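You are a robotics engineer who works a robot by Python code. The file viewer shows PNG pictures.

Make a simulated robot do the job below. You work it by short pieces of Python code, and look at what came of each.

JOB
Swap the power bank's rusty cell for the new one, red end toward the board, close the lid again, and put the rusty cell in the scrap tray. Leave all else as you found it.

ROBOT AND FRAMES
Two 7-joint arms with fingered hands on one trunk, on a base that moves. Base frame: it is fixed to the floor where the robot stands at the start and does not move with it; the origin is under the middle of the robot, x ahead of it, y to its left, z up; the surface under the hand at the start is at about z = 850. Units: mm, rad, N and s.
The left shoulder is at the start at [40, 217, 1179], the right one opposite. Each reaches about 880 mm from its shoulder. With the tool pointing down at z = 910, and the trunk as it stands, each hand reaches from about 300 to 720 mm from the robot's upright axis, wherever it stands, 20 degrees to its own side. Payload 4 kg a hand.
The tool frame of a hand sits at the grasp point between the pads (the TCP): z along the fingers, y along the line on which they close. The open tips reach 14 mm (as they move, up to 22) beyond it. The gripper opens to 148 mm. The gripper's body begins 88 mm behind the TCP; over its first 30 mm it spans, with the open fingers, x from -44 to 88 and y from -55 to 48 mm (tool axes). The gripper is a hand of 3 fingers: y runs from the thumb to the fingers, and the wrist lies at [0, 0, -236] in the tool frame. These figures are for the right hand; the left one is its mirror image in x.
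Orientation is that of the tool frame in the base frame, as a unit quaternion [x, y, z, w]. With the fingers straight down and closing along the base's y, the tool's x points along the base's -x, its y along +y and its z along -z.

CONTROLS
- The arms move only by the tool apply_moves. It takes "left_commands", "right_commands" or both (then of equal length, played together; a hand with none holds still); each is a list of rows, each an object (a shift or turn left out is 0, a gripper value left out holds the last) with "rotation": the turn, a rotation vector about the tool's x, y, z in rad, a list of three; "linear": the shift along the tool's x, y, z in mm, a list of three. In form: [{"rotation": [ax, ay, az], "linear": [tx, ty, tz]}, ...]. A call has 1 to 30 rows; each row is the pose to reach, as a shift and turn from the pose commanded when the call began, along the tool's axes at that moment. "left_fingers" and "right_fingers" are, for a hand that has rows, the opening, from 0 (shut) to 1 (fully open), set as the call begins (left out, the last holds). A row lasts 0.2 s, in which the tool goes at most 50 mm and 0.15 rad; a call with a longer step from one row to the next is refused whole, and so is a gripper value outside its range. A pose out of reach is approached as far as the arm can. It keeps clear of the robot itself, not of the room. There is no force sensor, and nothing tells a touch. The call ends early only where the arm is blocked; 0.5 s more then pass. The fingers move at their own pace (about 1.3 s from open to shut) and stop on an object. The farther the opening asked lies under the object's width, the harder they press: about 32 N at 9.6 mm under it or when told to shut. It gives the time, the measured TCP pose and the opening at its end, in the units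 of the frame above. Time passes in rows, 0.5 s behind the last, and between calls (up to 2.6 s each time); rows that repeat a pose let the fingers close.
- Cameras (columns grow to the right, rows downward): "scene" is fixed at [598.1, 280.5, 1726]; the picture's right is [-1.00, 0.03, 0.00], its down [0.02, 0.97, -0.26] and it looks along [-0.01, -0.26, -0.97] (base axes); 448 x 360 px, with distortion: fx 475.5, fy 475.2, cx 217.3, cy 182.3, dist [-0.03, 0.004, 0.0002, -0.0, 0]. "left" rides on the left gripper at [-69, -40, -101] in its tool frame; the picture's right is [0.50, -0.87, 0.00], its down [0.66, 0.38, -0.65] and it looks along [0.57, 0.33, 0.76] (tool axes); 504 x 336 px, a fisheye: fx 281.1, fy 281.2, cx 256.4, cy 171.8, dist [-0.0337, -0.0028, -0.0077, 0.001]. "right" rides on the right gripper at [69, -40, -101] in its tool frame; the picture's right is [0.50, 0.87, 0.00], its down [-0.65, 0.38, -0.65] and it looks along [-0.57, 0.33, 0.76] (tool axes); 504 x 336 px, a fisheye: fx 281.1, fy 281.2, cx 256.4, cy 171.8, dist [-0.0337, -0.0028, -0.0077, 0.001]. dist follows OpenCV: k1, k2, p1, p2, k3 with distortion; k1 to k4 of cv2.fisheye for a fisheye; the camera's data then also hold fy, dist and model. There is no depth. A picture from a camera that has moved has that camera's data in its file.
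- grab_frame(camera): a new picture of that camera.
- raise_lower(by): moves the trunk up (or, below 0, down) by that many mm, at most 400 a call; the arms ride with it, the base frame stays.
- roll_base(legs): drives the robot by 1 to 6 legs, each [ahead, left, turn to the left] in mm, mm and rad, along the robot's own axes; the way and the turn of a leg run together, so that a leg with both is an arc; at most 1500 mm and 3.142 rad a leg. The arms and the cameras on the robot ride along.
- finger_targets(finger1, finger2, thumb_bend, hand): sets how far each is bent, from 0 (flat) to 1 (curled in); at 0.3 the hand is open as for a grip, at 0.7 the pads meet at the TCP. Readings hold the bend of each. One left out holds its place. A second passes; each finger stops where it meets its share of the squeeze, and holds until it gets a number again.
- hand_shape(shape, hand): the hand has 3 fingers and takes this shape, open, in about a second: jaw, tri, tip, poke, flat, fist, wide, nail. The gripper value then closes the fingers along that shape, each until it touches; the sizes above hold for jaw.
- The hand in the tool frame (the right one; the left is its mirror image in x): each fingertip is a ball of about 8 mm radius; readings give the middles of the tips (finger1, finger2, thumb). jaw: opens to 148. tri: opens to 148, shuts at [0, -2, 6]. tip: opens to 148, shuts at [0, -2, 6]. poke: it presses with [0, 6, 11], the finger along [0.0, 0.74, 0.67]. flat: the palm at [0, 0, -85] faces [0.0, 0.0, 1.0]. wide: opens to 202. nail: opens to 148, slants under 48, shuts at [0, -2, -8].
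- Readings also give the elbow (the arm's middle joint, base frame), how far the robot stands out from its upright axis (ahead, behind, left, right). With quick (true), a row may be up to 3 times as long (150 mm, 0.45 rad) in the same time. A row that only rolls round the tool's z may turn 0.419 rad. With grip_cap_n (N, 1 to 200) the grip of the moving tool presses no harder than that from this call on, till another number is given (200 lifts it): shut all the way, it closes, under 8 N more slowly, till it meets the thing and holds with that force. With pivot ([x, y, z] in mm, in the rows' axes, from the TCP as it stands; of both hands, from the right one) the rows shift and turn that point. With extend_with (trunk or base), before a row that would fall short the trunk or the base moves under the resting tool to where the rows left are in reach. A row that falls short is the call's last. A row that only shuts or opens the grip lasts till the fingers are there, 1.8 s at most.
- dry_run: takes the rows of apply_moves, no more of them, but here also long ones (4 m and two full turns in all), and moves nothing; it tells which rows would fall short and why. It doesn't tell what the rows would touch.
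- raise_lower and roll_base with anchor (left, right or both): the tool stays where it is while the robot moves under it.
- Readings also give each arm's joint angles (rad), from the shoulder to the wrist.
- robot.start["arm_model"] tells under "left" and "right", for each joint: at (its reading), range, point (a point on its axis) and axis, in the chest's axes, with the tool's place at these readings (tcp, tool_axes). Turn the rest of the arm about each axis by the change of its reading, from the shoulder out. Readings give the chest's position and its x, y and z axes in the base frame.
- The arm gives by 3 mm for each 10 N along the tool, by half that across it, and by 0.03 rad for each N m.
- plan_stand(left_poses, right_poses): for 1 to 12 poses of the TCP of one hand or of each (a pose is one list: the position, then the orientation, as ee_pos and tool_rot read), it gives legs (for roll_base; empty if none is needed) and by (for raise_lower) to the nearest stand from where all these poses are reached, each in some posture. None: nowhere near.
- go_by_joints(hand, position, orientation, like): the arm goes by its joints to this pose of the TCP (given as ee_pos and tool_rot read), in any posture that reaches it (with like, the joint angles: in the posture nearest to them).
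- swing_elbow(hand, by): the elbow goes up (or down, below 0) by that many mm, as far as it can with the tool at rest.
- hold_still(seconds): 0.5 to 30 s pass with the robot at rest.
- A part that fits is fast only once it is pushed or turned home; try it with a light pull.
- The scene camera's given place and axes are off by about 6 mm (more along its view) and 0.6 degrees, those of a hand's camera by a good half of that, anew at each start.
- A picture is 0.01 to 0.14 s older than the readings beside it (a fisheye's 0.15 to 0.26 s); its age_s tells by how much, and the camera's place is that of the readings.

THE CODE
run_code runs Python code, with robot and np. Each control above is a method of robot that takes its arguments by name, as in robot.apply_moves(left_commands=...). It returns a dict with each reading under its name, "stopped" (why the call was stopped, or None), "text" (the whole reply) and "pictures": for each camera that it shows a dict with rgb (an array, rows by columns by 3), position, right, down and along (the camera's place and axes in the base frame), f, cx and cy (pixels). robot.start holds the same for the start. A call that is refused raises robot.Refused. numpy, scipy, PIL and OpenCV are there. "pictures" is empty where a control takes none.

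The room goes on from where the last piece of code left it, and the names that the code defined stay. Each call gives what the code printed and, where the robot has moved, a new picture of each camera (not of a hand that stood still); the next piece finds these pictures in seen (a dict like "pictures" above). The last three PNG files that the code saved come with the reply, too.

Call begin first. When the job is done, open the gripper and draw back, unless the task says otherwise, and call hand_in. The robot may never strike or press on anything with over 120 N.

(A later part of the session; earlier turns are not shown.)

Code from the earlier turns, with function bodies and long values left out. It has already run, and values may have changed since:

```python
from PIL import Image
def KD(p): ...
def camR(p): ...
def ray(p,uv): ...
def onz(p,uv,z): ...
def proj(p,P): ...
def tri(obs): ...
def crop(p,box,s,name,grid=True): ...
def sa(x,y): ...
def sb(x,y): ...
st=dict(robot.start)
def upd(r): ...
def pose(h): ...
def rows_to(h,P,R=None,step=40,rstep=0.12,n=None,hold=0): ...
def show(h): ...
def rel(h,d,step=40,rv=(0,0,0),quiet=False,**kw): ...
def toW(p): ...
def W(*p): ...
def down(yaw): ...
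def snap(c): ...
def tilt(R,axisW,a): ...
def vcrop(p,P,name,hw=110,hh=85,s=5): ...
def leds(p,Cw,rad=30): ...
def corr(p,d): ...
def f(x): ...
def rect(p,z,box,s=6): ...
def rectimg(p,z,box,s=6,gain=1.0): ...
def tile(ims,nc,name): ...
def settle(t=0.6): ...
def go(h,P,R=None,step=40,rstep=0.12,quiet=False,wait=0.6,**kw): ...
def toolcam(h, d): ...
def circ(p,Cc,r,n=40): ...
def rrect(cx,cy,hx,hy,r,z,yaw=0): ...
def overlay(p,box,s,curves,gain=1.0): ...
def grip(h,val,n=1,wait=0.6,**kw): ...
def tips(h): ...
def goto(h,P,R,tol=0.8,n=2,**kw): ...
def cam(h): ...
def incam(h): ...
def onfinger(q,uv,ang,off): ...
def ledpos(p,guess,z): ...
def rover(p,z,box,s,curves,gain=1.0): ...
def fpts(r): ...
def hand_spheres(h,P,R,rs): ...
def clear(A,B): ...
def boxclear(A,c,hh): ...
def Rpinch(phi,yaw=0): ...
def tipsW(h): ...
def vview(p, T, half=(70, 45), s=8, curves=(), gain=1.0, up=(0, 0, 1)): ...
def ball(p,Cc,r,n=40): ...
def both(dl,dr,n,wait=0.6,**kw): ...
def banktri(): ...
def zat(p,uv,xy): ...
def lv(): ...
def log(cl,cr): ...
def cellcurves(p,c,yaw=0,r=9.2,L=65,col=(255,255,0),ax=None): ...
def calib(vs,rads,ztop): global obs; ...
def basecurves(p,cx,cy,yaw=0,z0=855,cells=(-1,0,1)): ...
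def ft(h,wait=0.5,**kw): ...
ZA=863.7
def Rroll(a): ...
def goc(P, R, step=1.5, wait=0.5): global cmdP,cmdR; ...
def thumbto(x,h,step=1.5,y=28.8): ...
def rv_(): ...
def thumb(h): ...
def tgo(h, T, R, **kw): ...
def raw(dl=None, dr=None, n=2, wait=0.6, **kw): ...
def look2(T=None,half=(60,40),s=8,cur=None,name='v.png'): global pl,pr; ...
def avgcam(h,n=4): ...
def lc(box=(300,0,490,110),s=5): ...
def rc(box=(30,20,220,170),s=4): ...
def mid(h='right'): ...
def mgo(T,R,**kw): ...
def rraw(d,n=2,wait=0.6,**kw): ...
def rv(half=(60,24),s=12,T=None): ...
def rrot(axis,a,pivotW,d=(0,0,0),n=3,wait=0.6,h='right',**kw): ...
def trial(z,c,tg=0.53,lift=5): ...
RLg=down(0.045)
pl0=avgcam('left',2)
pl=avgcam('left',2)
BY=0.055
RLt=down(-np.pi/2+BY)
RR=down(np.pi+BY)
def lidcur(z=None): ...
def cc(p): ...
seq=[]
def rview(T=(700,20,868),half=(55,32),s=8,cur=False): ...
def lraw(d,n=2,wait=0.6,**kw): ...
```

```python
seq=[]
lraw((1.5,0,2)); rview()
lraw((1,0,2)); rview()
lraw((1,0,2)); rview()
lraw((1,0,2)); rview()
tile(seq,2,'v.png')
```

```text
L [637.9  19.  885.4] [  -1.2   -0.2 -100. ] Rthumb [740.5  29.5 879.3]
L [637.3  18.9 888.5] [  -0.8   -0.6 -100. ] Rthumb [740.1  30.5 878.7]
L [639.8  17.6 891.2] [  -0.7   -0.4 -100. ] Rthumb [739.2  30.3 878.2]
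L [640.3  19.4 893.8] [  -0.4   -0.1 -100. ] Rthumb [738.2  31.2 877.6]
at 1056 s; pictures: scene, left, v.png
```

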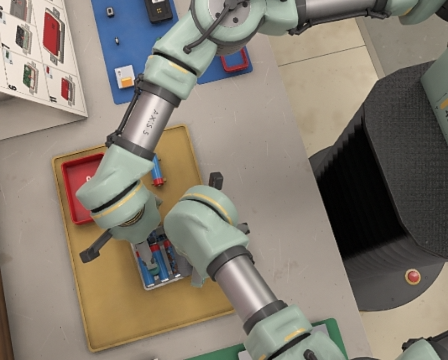

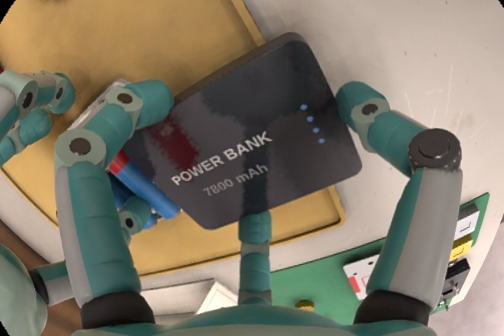

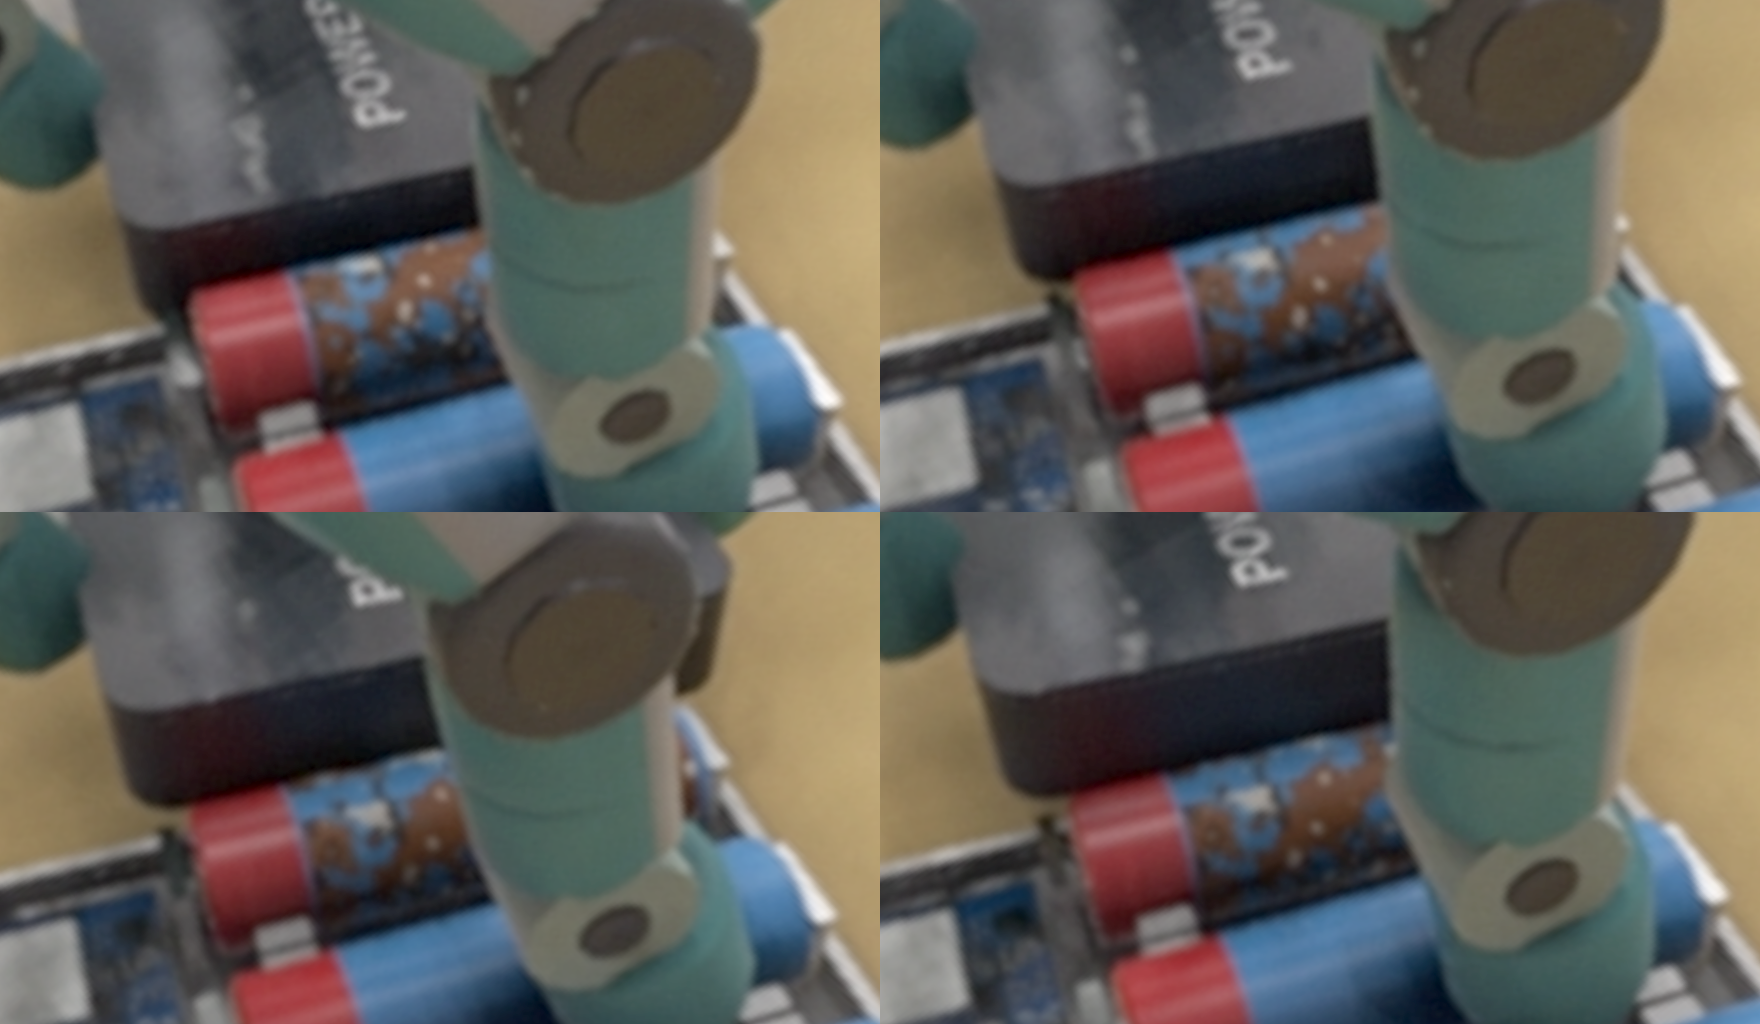

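```python
lraw((-14,0,0),n=3)
raw(dr=(0,0,16),n=3)
ft('right',finger1=0.66,finger2=0.66,thumb_bend=0.355)
RR=tilt(down(np.pi+BY),(1,0,0),-0.12)
tgo('right',(782,25,890),RR,step=12)
pr=avgcam('right',2)
rover(pr,ZA,(670,800,-60,80),6,basecurves(pr,730.5,12,BY,852),1.3).save('v.png')
print(tipsW('right').round(1))
```

```text
L [625.5  19.5 892.5] [  -0.4   -0.1 -100. ] Rthumb [738.2  32.4 876.5]
L [573.7  16.8 886.1] [625.5  19.7 892.5] R [738.2  26.5 889. ] [743.5 -49.7 895. ]
right fingers w 70.3 bend [0.66, 0.66, 0.36] tips [[14.3, 7.9, 6.2], [-14.3, 8.1, 5.3], [-0.9, -76.4, 6.0]]
right thumb [786.4  26.9 890.9] give [4.4 1.9 0.9]
[[806.4 -55.9 900.2]
 [779.  -57.3 900.4]
 [786.4  26.9 890.9]]
at 1064 s; pictures: scene, right, left, v.png
```

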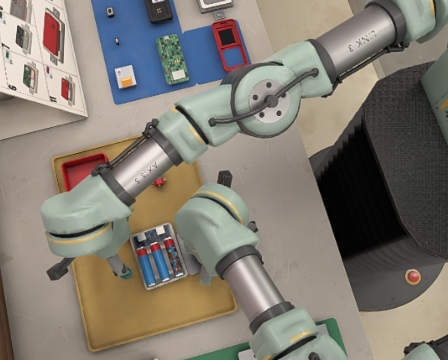

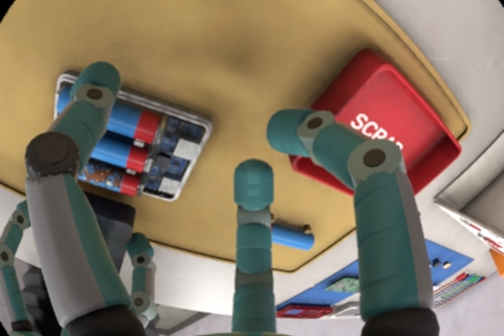

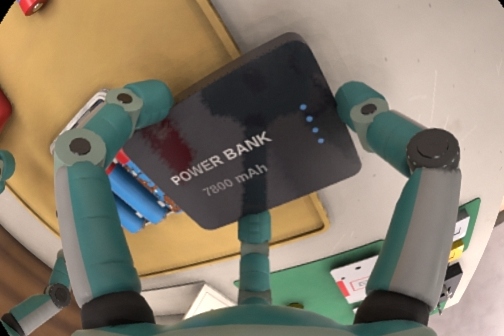

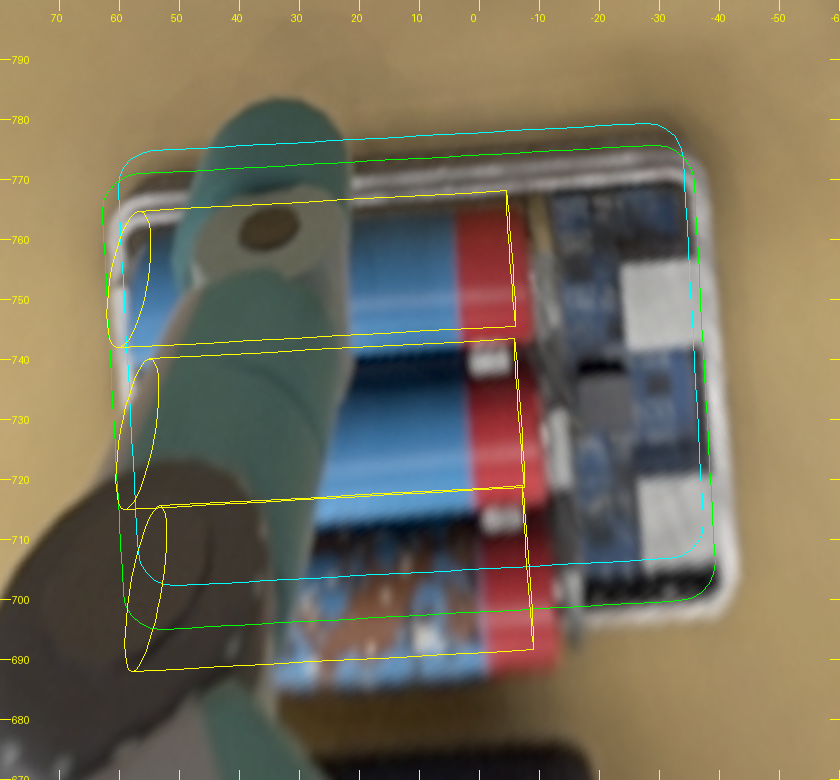

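```python
tgo('right',(779,22,880),RR,step=5)
tgo('right',(778,22,868),RR,step=4)
tgo('right',(776,22,865),RR,step=2)
go('left',W(626,18,883),RLt,step=4)
seq=[]
rview()
for d in (4,4,3):
    lraw((d,0,0)); rview()
tile(seq,2,'v.png')
```

```text
right thumb [776.   21.  878.5] give [-3.  -1.  -1.5]
right thumb [777.   22.7 868.2] give [-1.   0.7  0.2]
right thumb [775.9  21.  865. ] give [-0.1 -1.   0. ]
left t 1071.1 pos [603.4 168.6 882.2] W [626.28  17.21 882.2 ] z [0.001, -0.006, -1.0] y [0.956, 0.294, -0.001] w 86.5
L [631.9  18.4 882.6] [  -0.1   -0.6 -100. ] Rthumb [775.9  21.1 865.1]
L [633.1  18.7 882.1] [  -0.1   -0.6 -100. ] Rthumb [775.8  21.  865.1]
L [637.7  18.2 882.4] [  -0.1   -0.6 -100. ] Rthumb [776.3  24.3 867.2]
at 1075 s; pictures: scene, right, left, v.png
```

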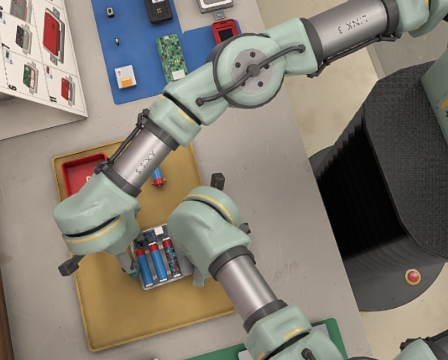

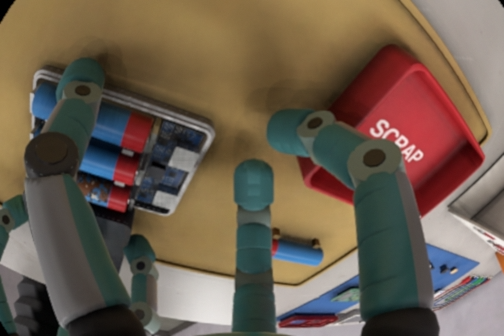

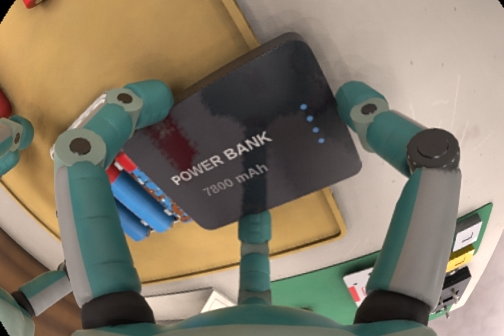

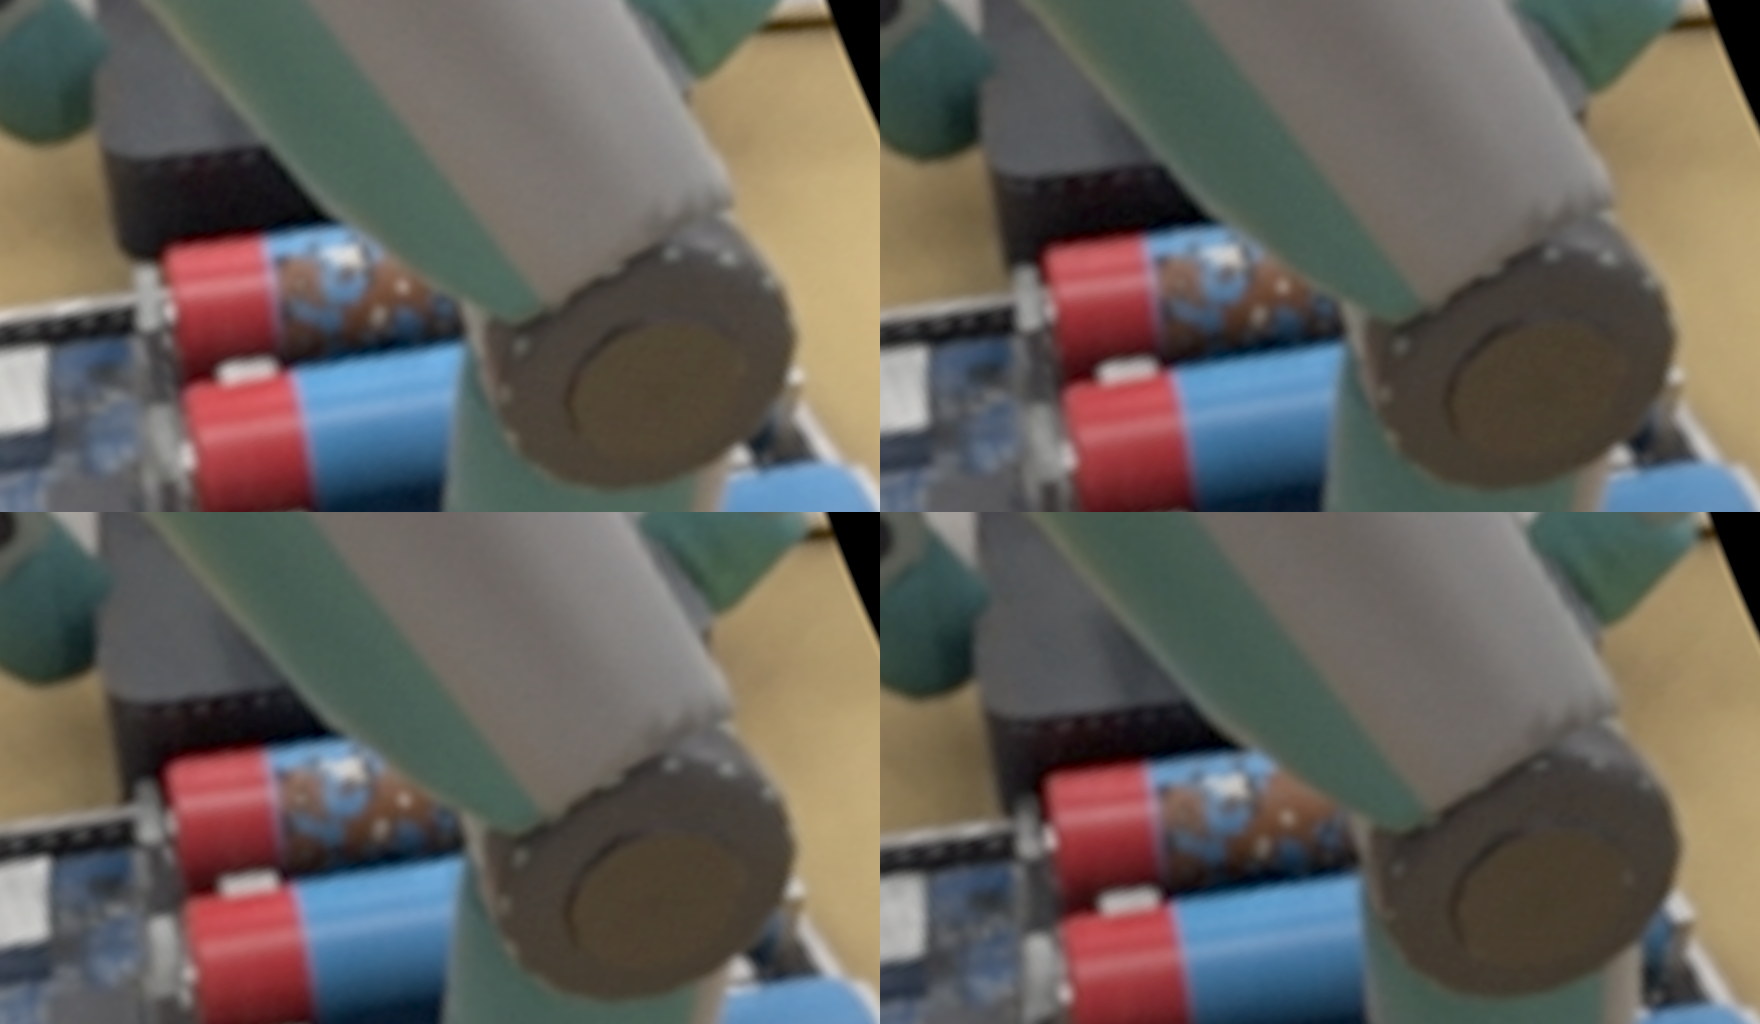

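```python
seq=[]
def rview(T=(705,5,868),half=(40,25),s=10,cur=False):
    p=cam('right'); seq.append(vview(p,W(*T),half,s,cc(p) if cur else (),1.4)); return p
lraw((3,0,0)); rview()
lraw((3,0,0)); rview()
lraw((0.5,0,2)); rview()
lraw((0.5,0,2)); rview()
tile(seq,2,'v.png')
```

```text
L [639.7  16.6 882.3] [  -0.2   -0.4 -100. ] Rthumb [776.5  17.1 868.3]
L [644.6  17.8 882.8] [  -0.3   -0.3 -100. ] Rthumb [777.7  33.  868.9]
L [643.7  17.1 884.1] [  -0.6   -0.5 -100. ] Rthumb [777.   26.4 868.3]
L [644.   18.1 886. ] [  -0.3   -0.5 -100. ] Rthumb [777.9  24.6 869. ]
at 1083 s; pictures: scene, right, left, v.png
```

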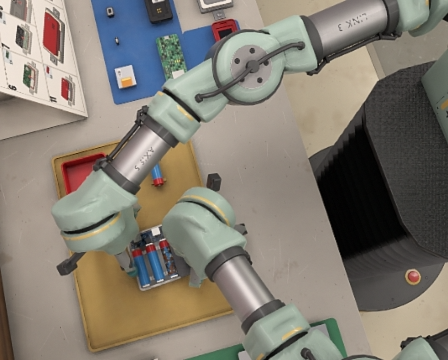

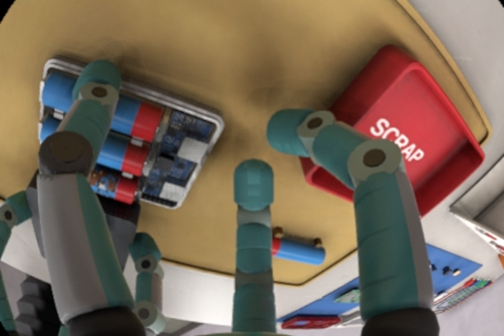

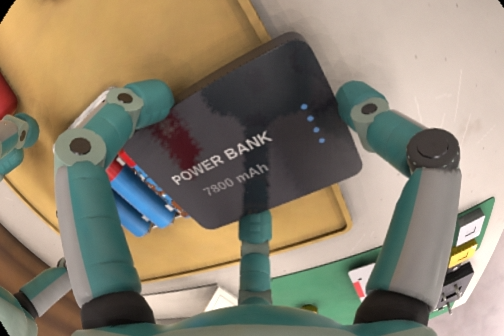

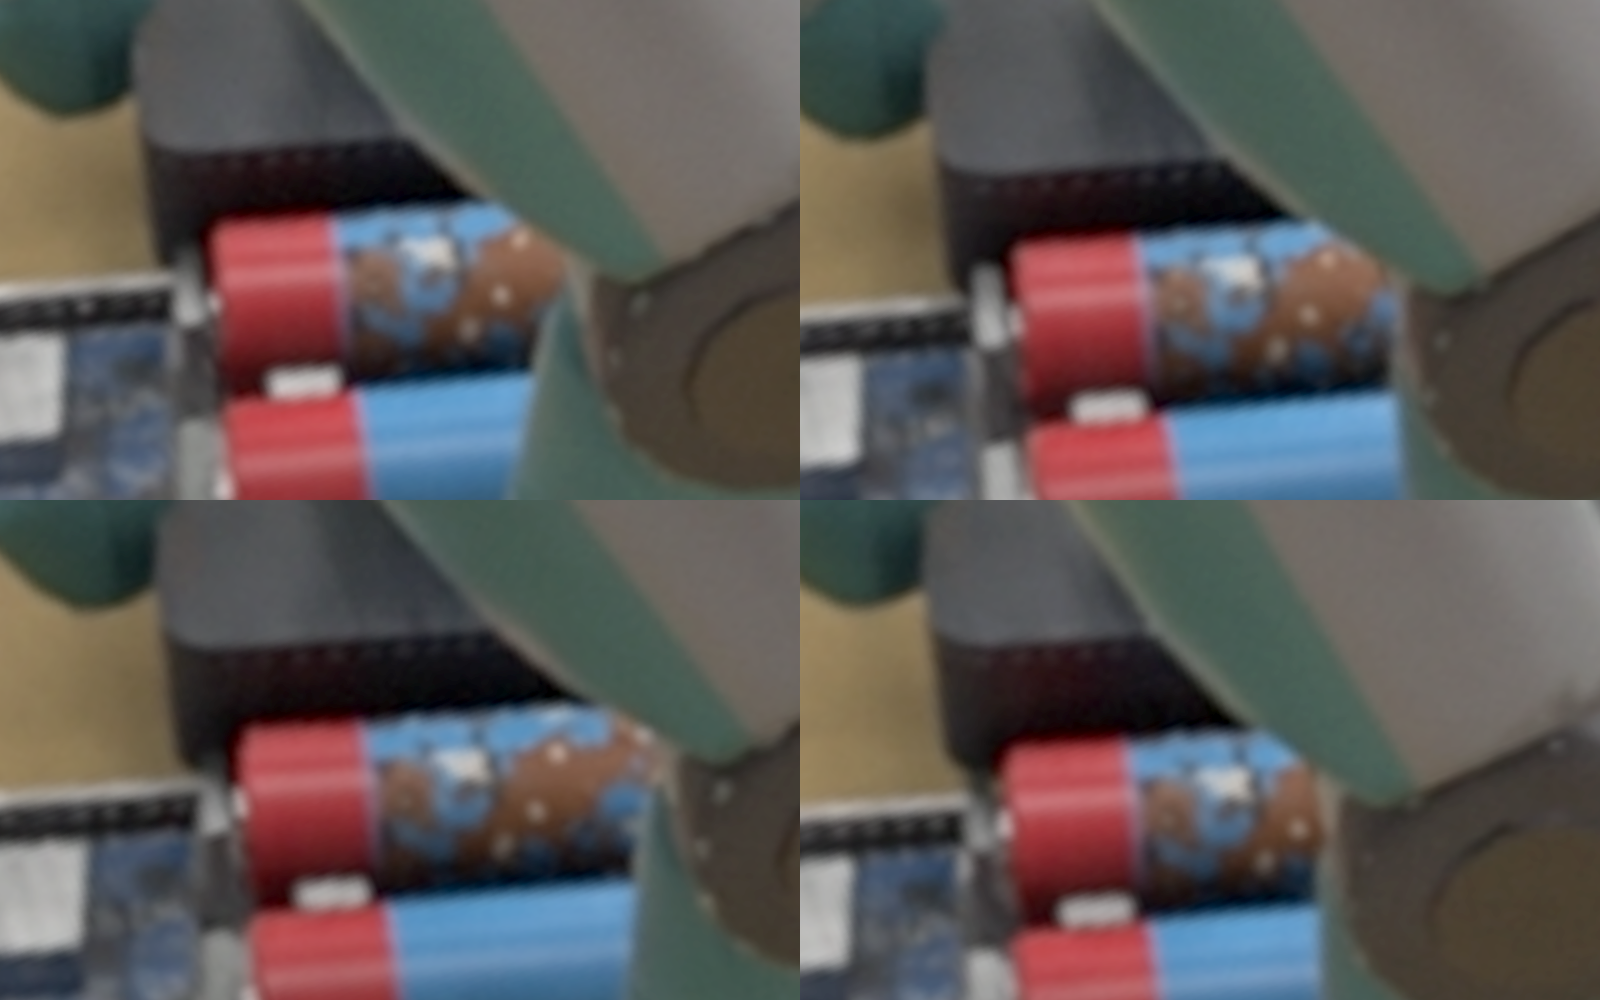

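```python
seq=[]
lraw((0,0,0.7))
lraw((4,0,0),n=3); rview()
lraw((4,0,0),n=3); rview()
lraw((0.5,0,2)); rview()
lraw((0.5,0,2)); rview()
tile(seq,2,'v.png')
```

```text
L [645.   17.3 886. ] [  -0.5   -0.4 -100. ] Rthumb [778.2  25.6 867.3]
L [647.4  18.3 887.3] [  -0.3   -0.3 -100. ] Rthumb [779.1  23.1 867.7]
L [649.9  16.7 887.5] [  -0.7   -0.1 -100. ] Rthumb [780.9  24.9 871.7]
L [651.5  17.3 889.4] [  -0.3   -0.3 -100. ] Rthumb [780.2  22.6 869.8]
L [654.   17.  892.6] [   1.1   -0.4 -100. ] Rthumb [779.5  22.9 868.9]
at 1091 s; pictures: scene, left, v.png
```

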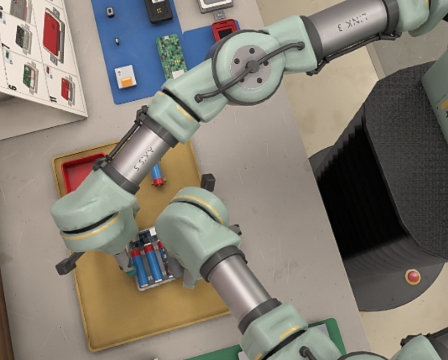

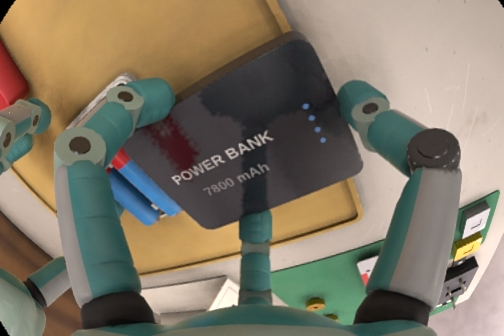

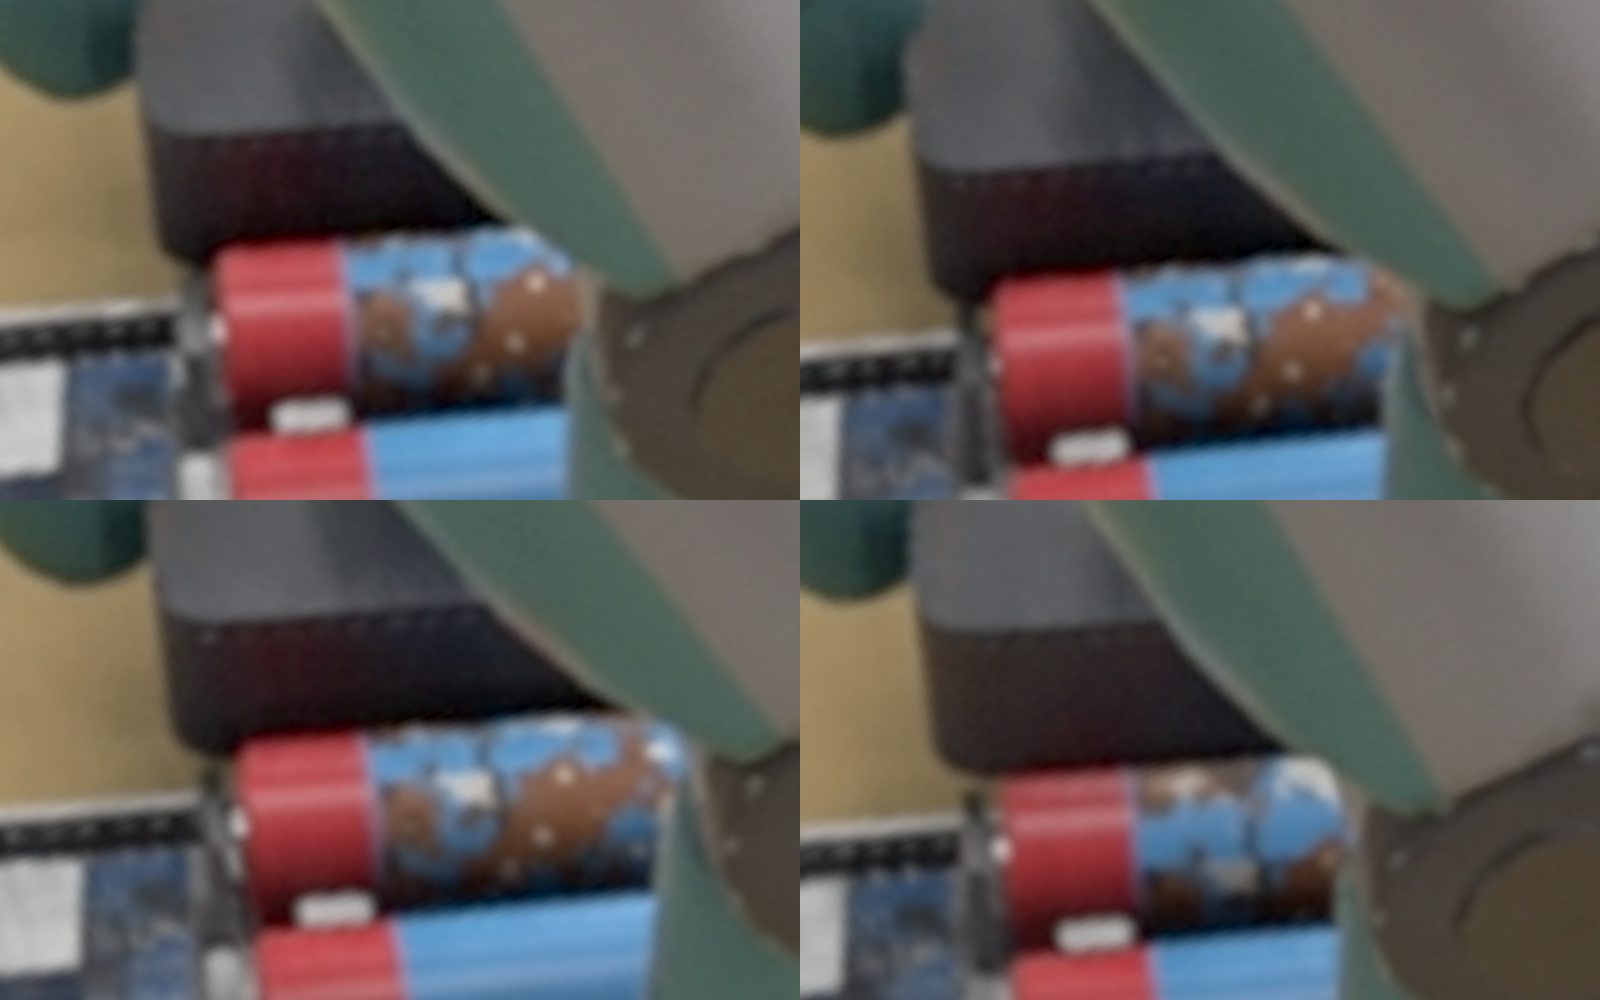

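```python
seq=[]
lraw((-16,0,0),n=3)
go('left',W(638,17,882),RLt,step=4); rview(T=(715,5,868))
lraw((5,0,0),n=3); rview(T=(715,5,868))
lraw((5,0,0),n=3); rview(T=(715,5,868))
lraw((5,0,0),n=3); rview(T=(715,5,868))
tile(seq,2,'v.png')
```

```text
L [638.2  17.  890.8] [   0.4    0.1 -100. ] Rthumb [776.9  24.6 870.9]
left t 1095.2 pos [614.2 172.2 882.5] W [637.63  18.08 882.5 ] z [-0.006, -0.001, -1.0] y [0.956, 0.295, -0.006] w 87.0
L [641.7  17.7 883.5] [  -0.6    0.1 -100. ] Rthumb [776.1  24.3 869.9]
L [645.1  15.9 883.5] [  -0.6    0.1 -100. ] Rthumb [777.8  22.8 867.2]
L [648.6  16.3 882.5] [  -0.8    0.1 -100. ] Rthumb [779.7  23.6 869.7]
at 1101 s; pictures: scene, left, v.png
```

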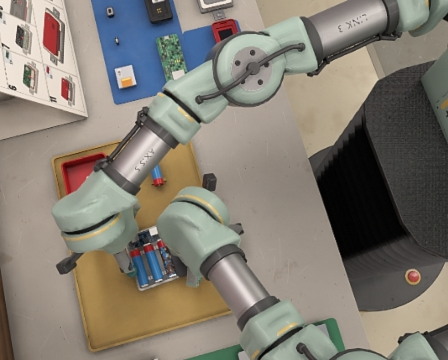

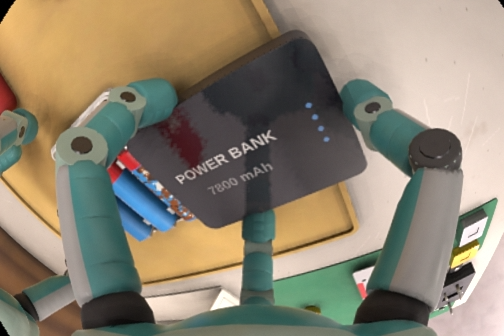

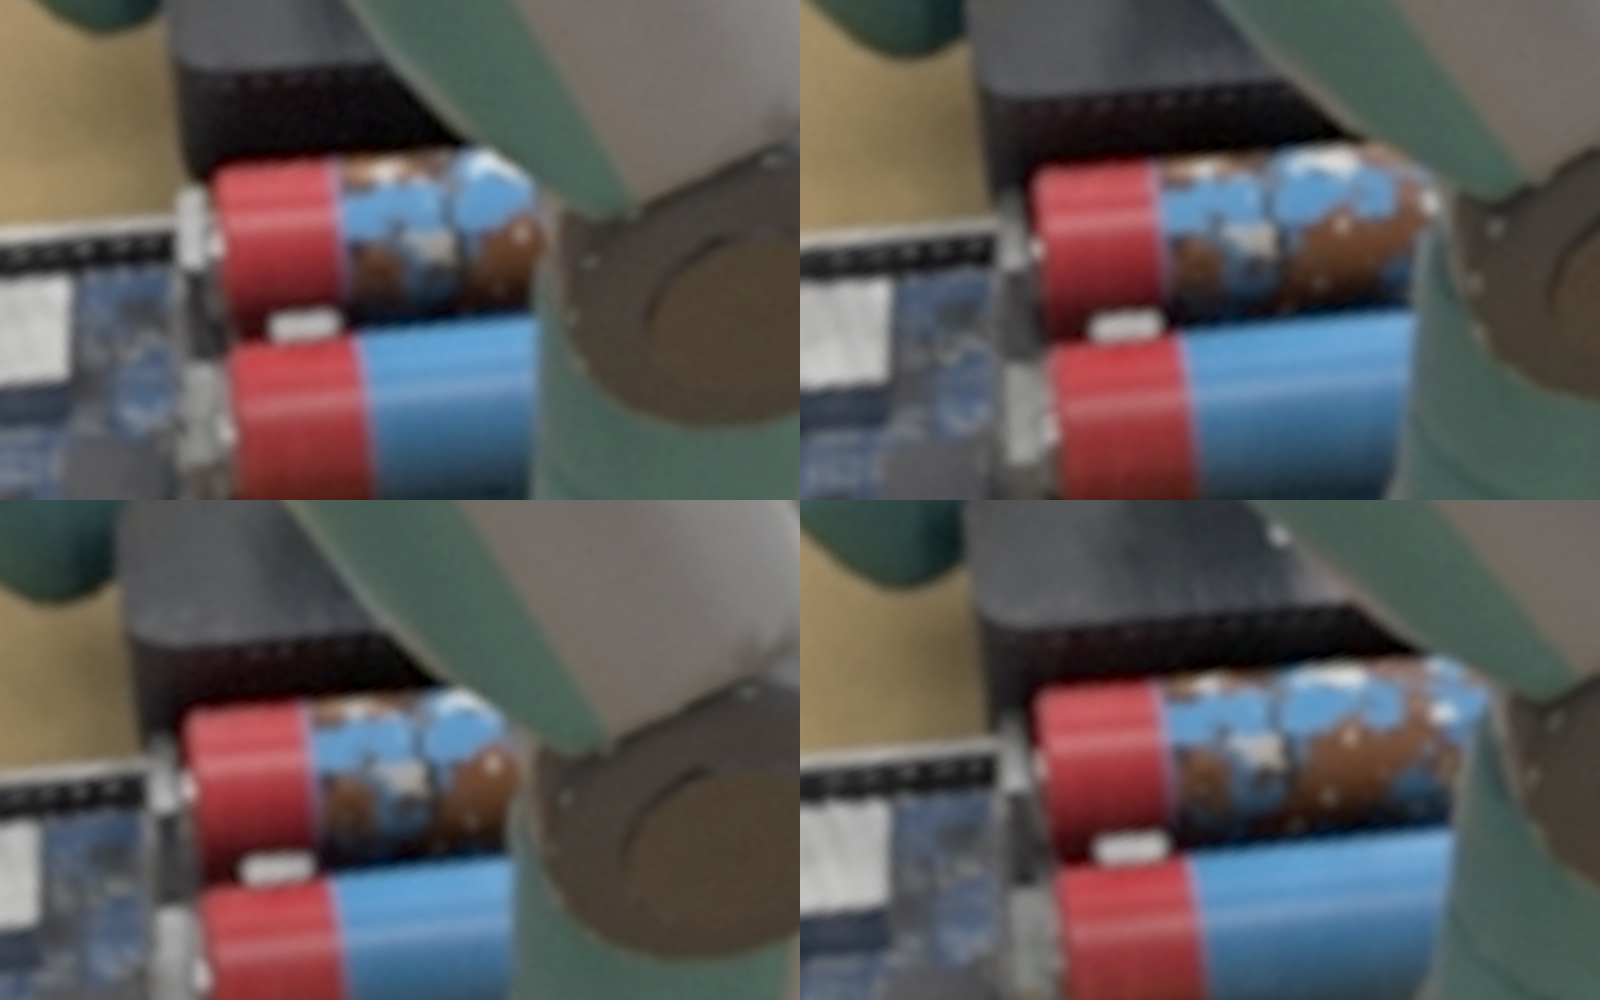

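```python
seq=[]
for i in range(4):
    lraw((0.5,0,2)); rview(T=(715,5,868))
tile(seq,2,'v.png')
```

```text
L [649.9  16.8 883.5] [  -1.2   -0.2 -100. ] Rthumb [780.4  23.  868.3]
L [649.9  16.4 885.2] [  -1.4   -0.1 -100. ] Rthumb [781.8  25.4 870.1]
L [651.   16.5 887.8] [  -1.3   -0.  -100. ] Rthumb [781.4  24.2 869.7]
L [651.3  16.9 889. ] [  -1.4    0.1 -100. ] Rthumb [780.5  22.5 867.9]
at 1108 s; pictures: scene, left, v.png
```

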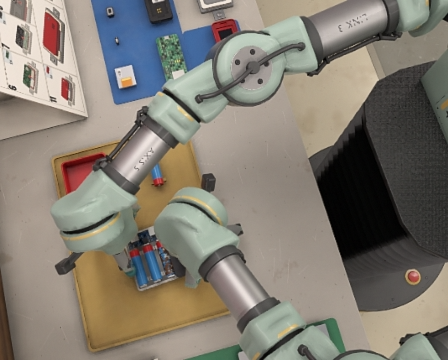

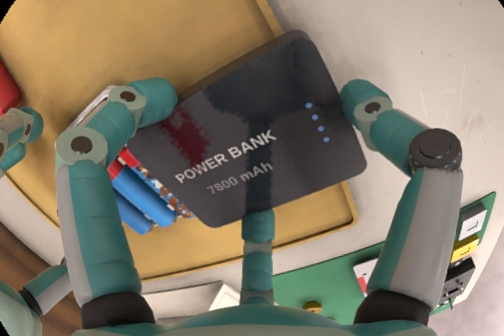

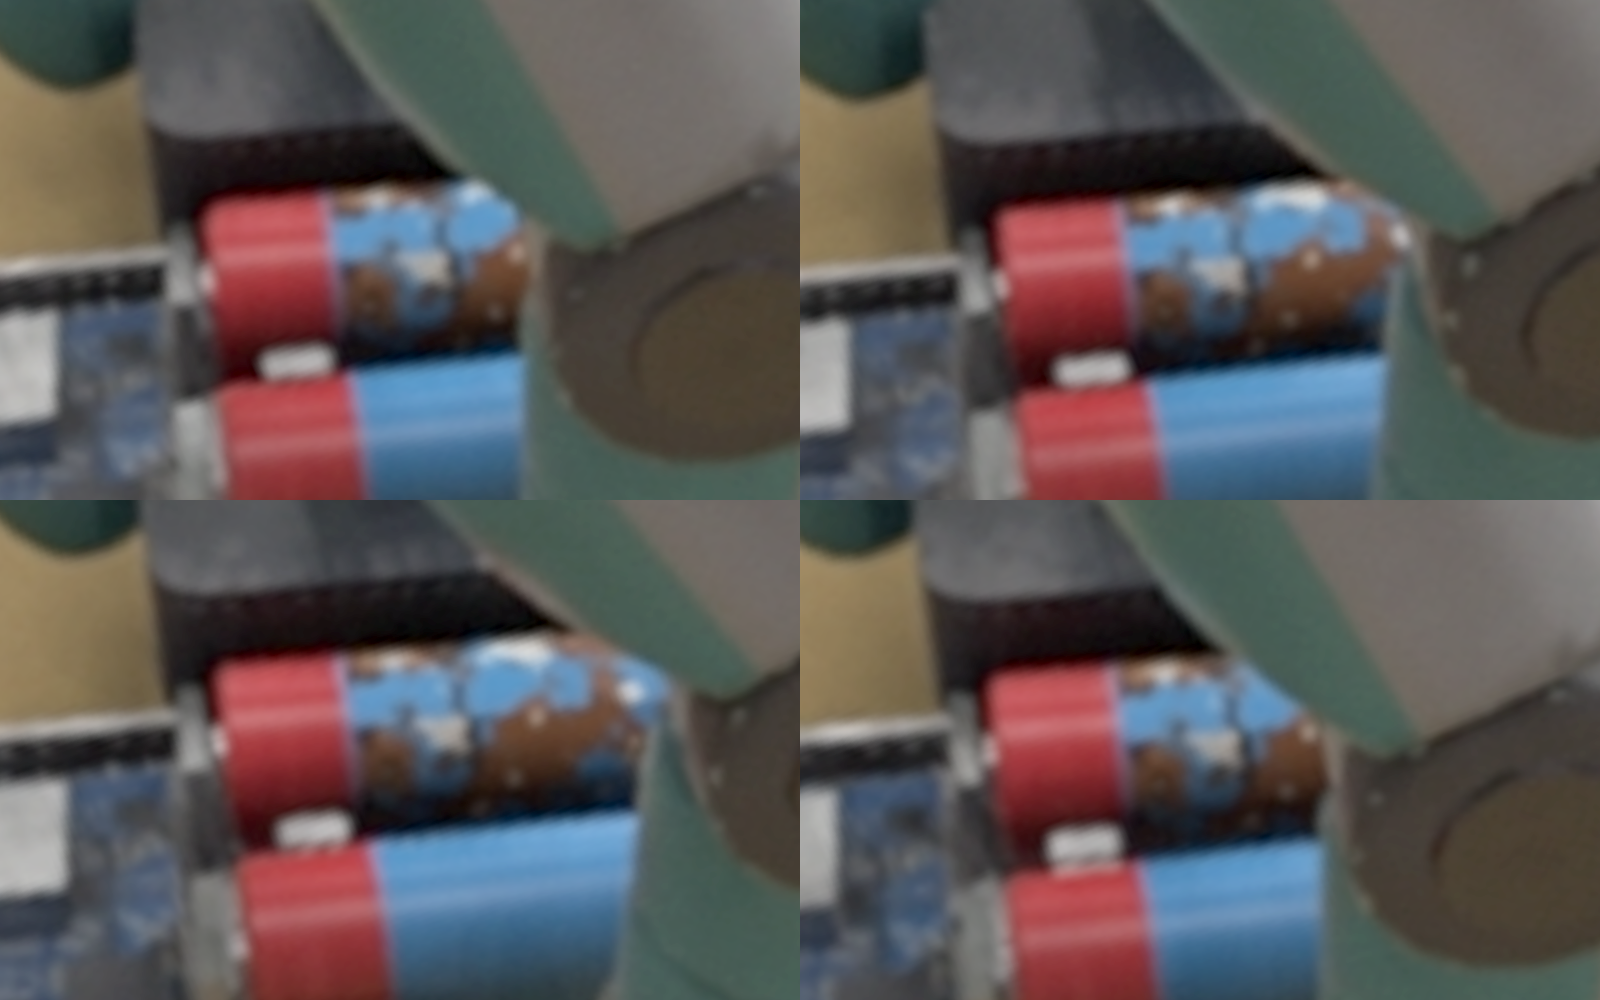

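```python
pl=avgcam('left',3); pr=avgcam('right',3)
P,R=pose('left')
def cellrel(g,hb,col):
    c=toW(P+R.apply([0,57.3+g+9.1,18.9+hb])); c[1]=22
    return cellcurves(pl,c,BY,L=63.5,col=col)
cur=lidcur()+cellrel(0,-3.3,(255,0,0))+cellrel(2.7,-5.5,(255,255,0))
T_=P+R.apply([0,66,12])
a=vview(pl,T_,(45,30),14,cur,1.4)
b=vview(pr,W(740,5,865),(60,45),9,(),1.4)
tile([a,b],1,'v.png')
```

```text
at 1108 s; pictures: v.png
```

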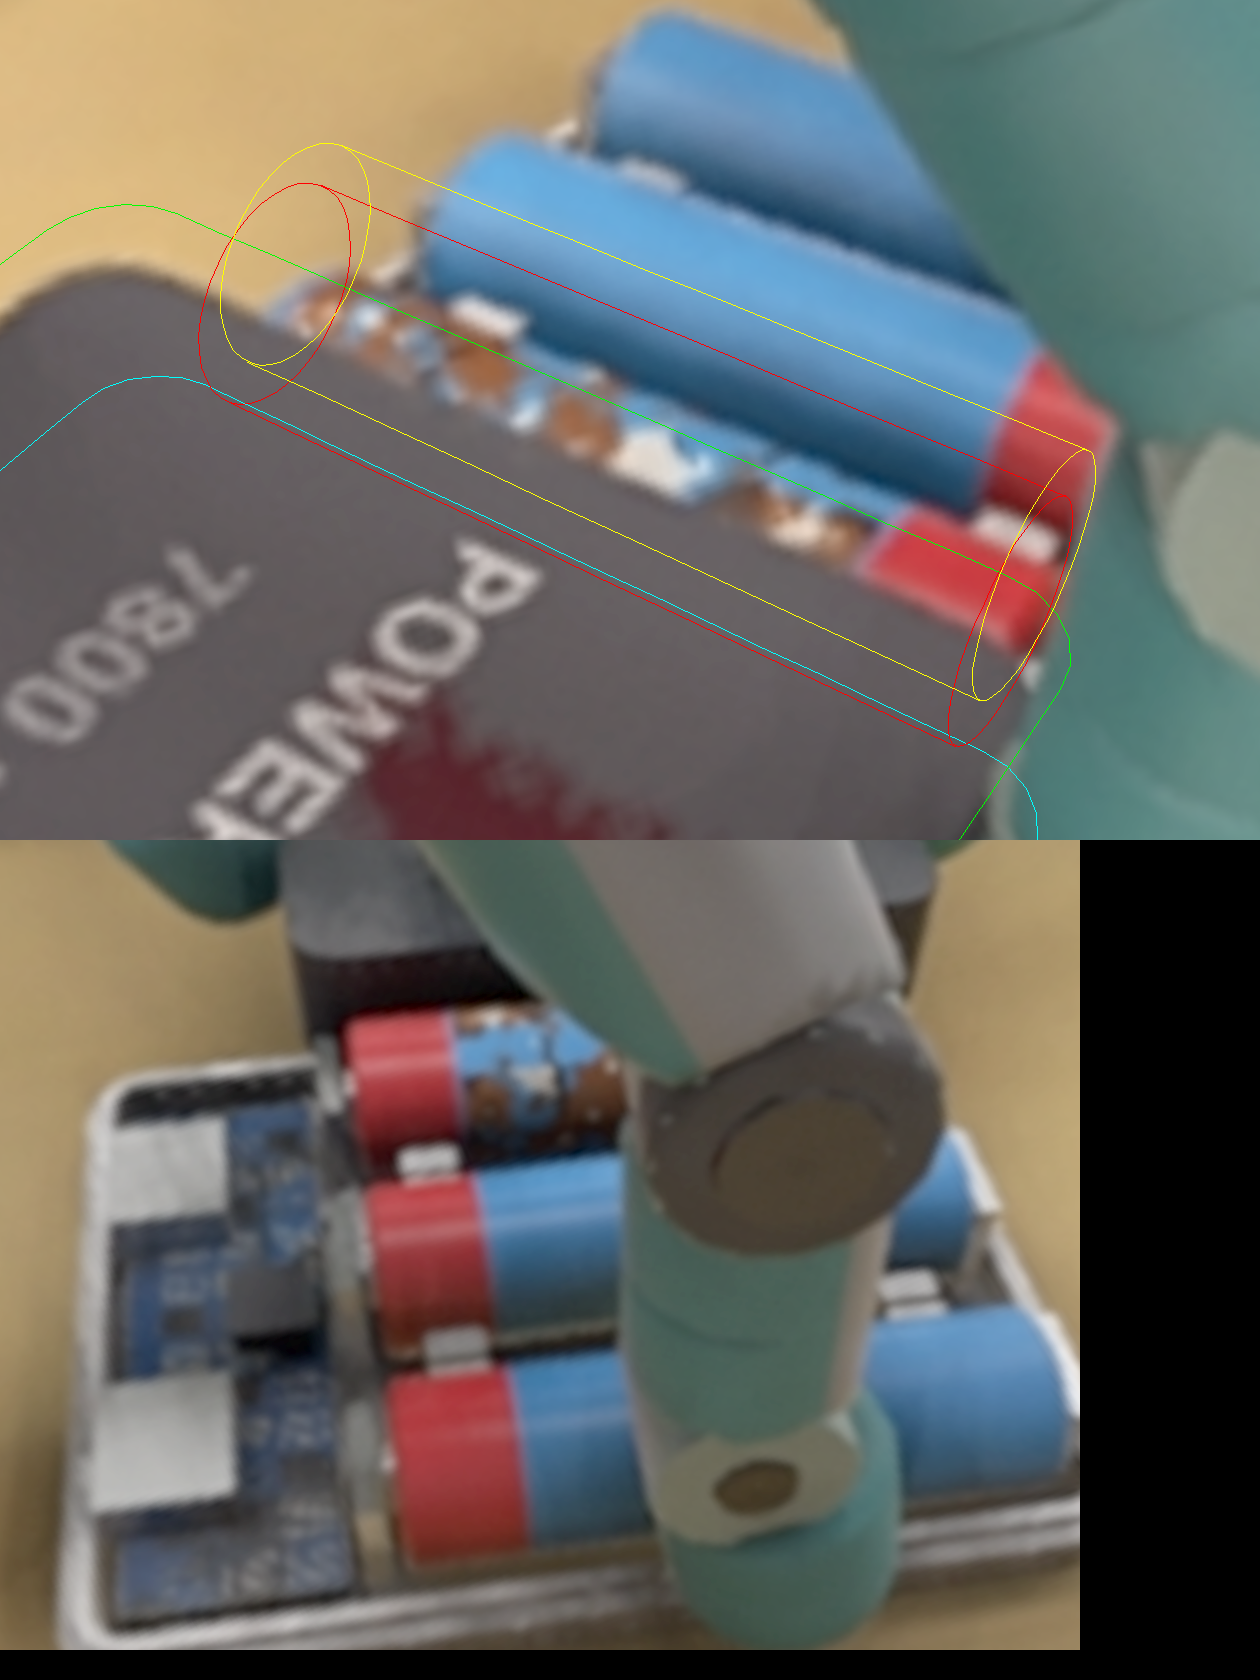

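```python
seq=[]
for i in range(6):
    lraw((-1.2,0,0)); rview(T=(722,-5,868),half=(36,28),s=8)
tile(seq,3,'v.png')
```

```text
L [650.9  16.5 890.3] [  -1.4    0.1 -100. ] Rthumb [782.1  24.3 869.5]
L [649.6  17.2 888.9] [  -1.1    0.1 -100. ] Rthumb [781.8  23.  869.9]
L [649.9  17.  890.5] [  -1.   -0. -100.] Rthumb [780.6  22.  868.7]
L [649.2  17.3 888.9] [  -0.8    0.1 -100. ] Rthumb [780.9  22.8 870.1]
L [648.2  17.3 890.4] [   0.    0. -100.] Rthumb [778.4  22.6 868.1]
L [646.5  17.8 890.5] [   0.    0. -100.] Rthumb [778.5  23.1 868.9]
at 1118 s; pictures: scene, left, v.png
```

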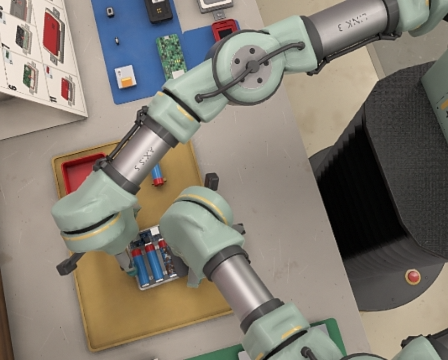

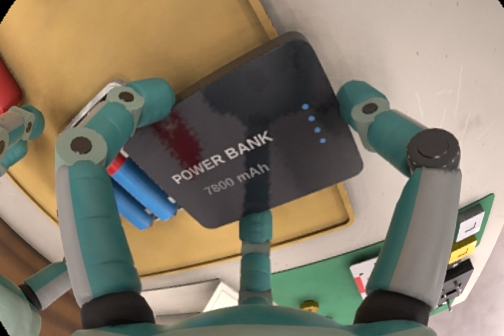

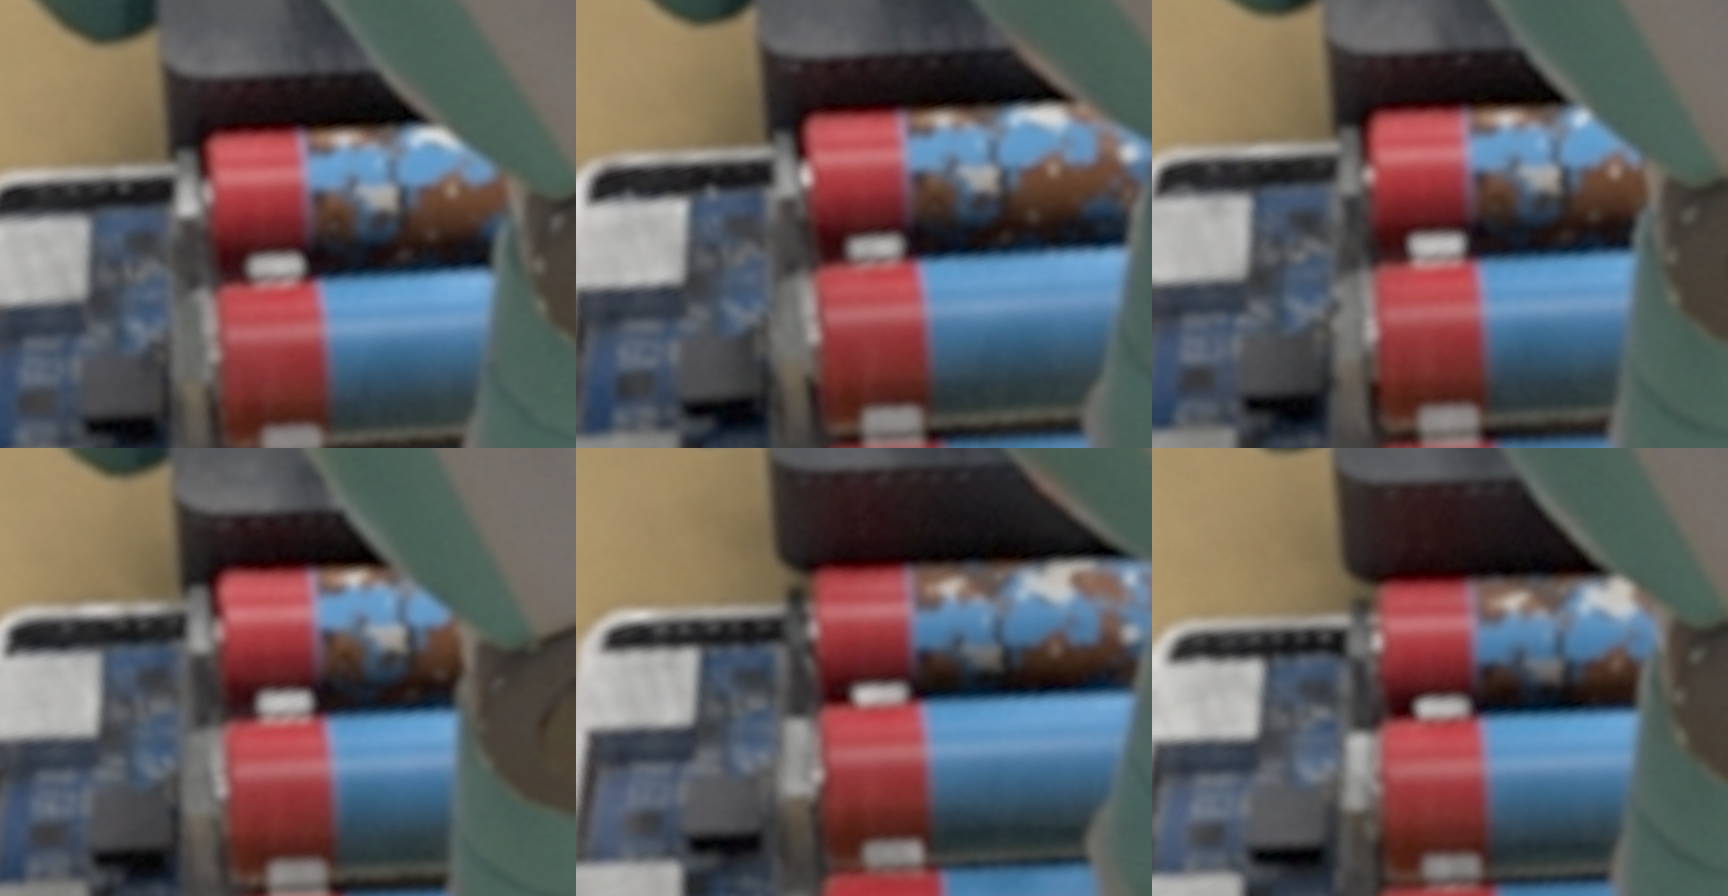

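```python
lraw((-18,0,0),n=3)
raw(dr=(2,0,25),n=4)
grip('right',0.6,grip_cap_n=200,wait=1.0); print(st['right_fingertips'],st['right_shape'])
RR=down(np.pi+BY+0.3)
tgo('right',(748,22,893),RR,step=10)
pr=avgcam('right',2)
rover(pr,ZA,(670,800,-60,80),6,basecurves(pr,736,9,BY,852),1.3).save('v.png')
print(tipsW('right').round(1))
A=hand_spheres('right',*pose('right'),[52,52,52]); Pl,Rl=pose('left'); B=hand_spheres('left',W(660,17,890),Rl,[52,52,52]); A[:,2]-=20; print(clear(A,B))
```

```text
L [629.9  17.3 891. ] [  -0.2   -0.1 -100. ] Rthumb [777.9  23.8 868.2]
L [578.7  14.1 885.3] [630.1  17.1 890.9] R [776.3  20.8 891.3] [780.9 -54.  906.2]
[[46.2, 25.4, 5.6], [-44.8, 25.5, 5.9], [0.2, -51.1, 5.7]] jaw
right thumb [748.   20.8 893.9] give [ 0.  -1.2  0.9]
[[817.7 -35.  893.9]
 [732.4 -66.6 893.5]
 [748.   20.8 893.9]]
{(4, 4): 4.3}
at 1127 s; pictures: scene, right, left, v.png
```

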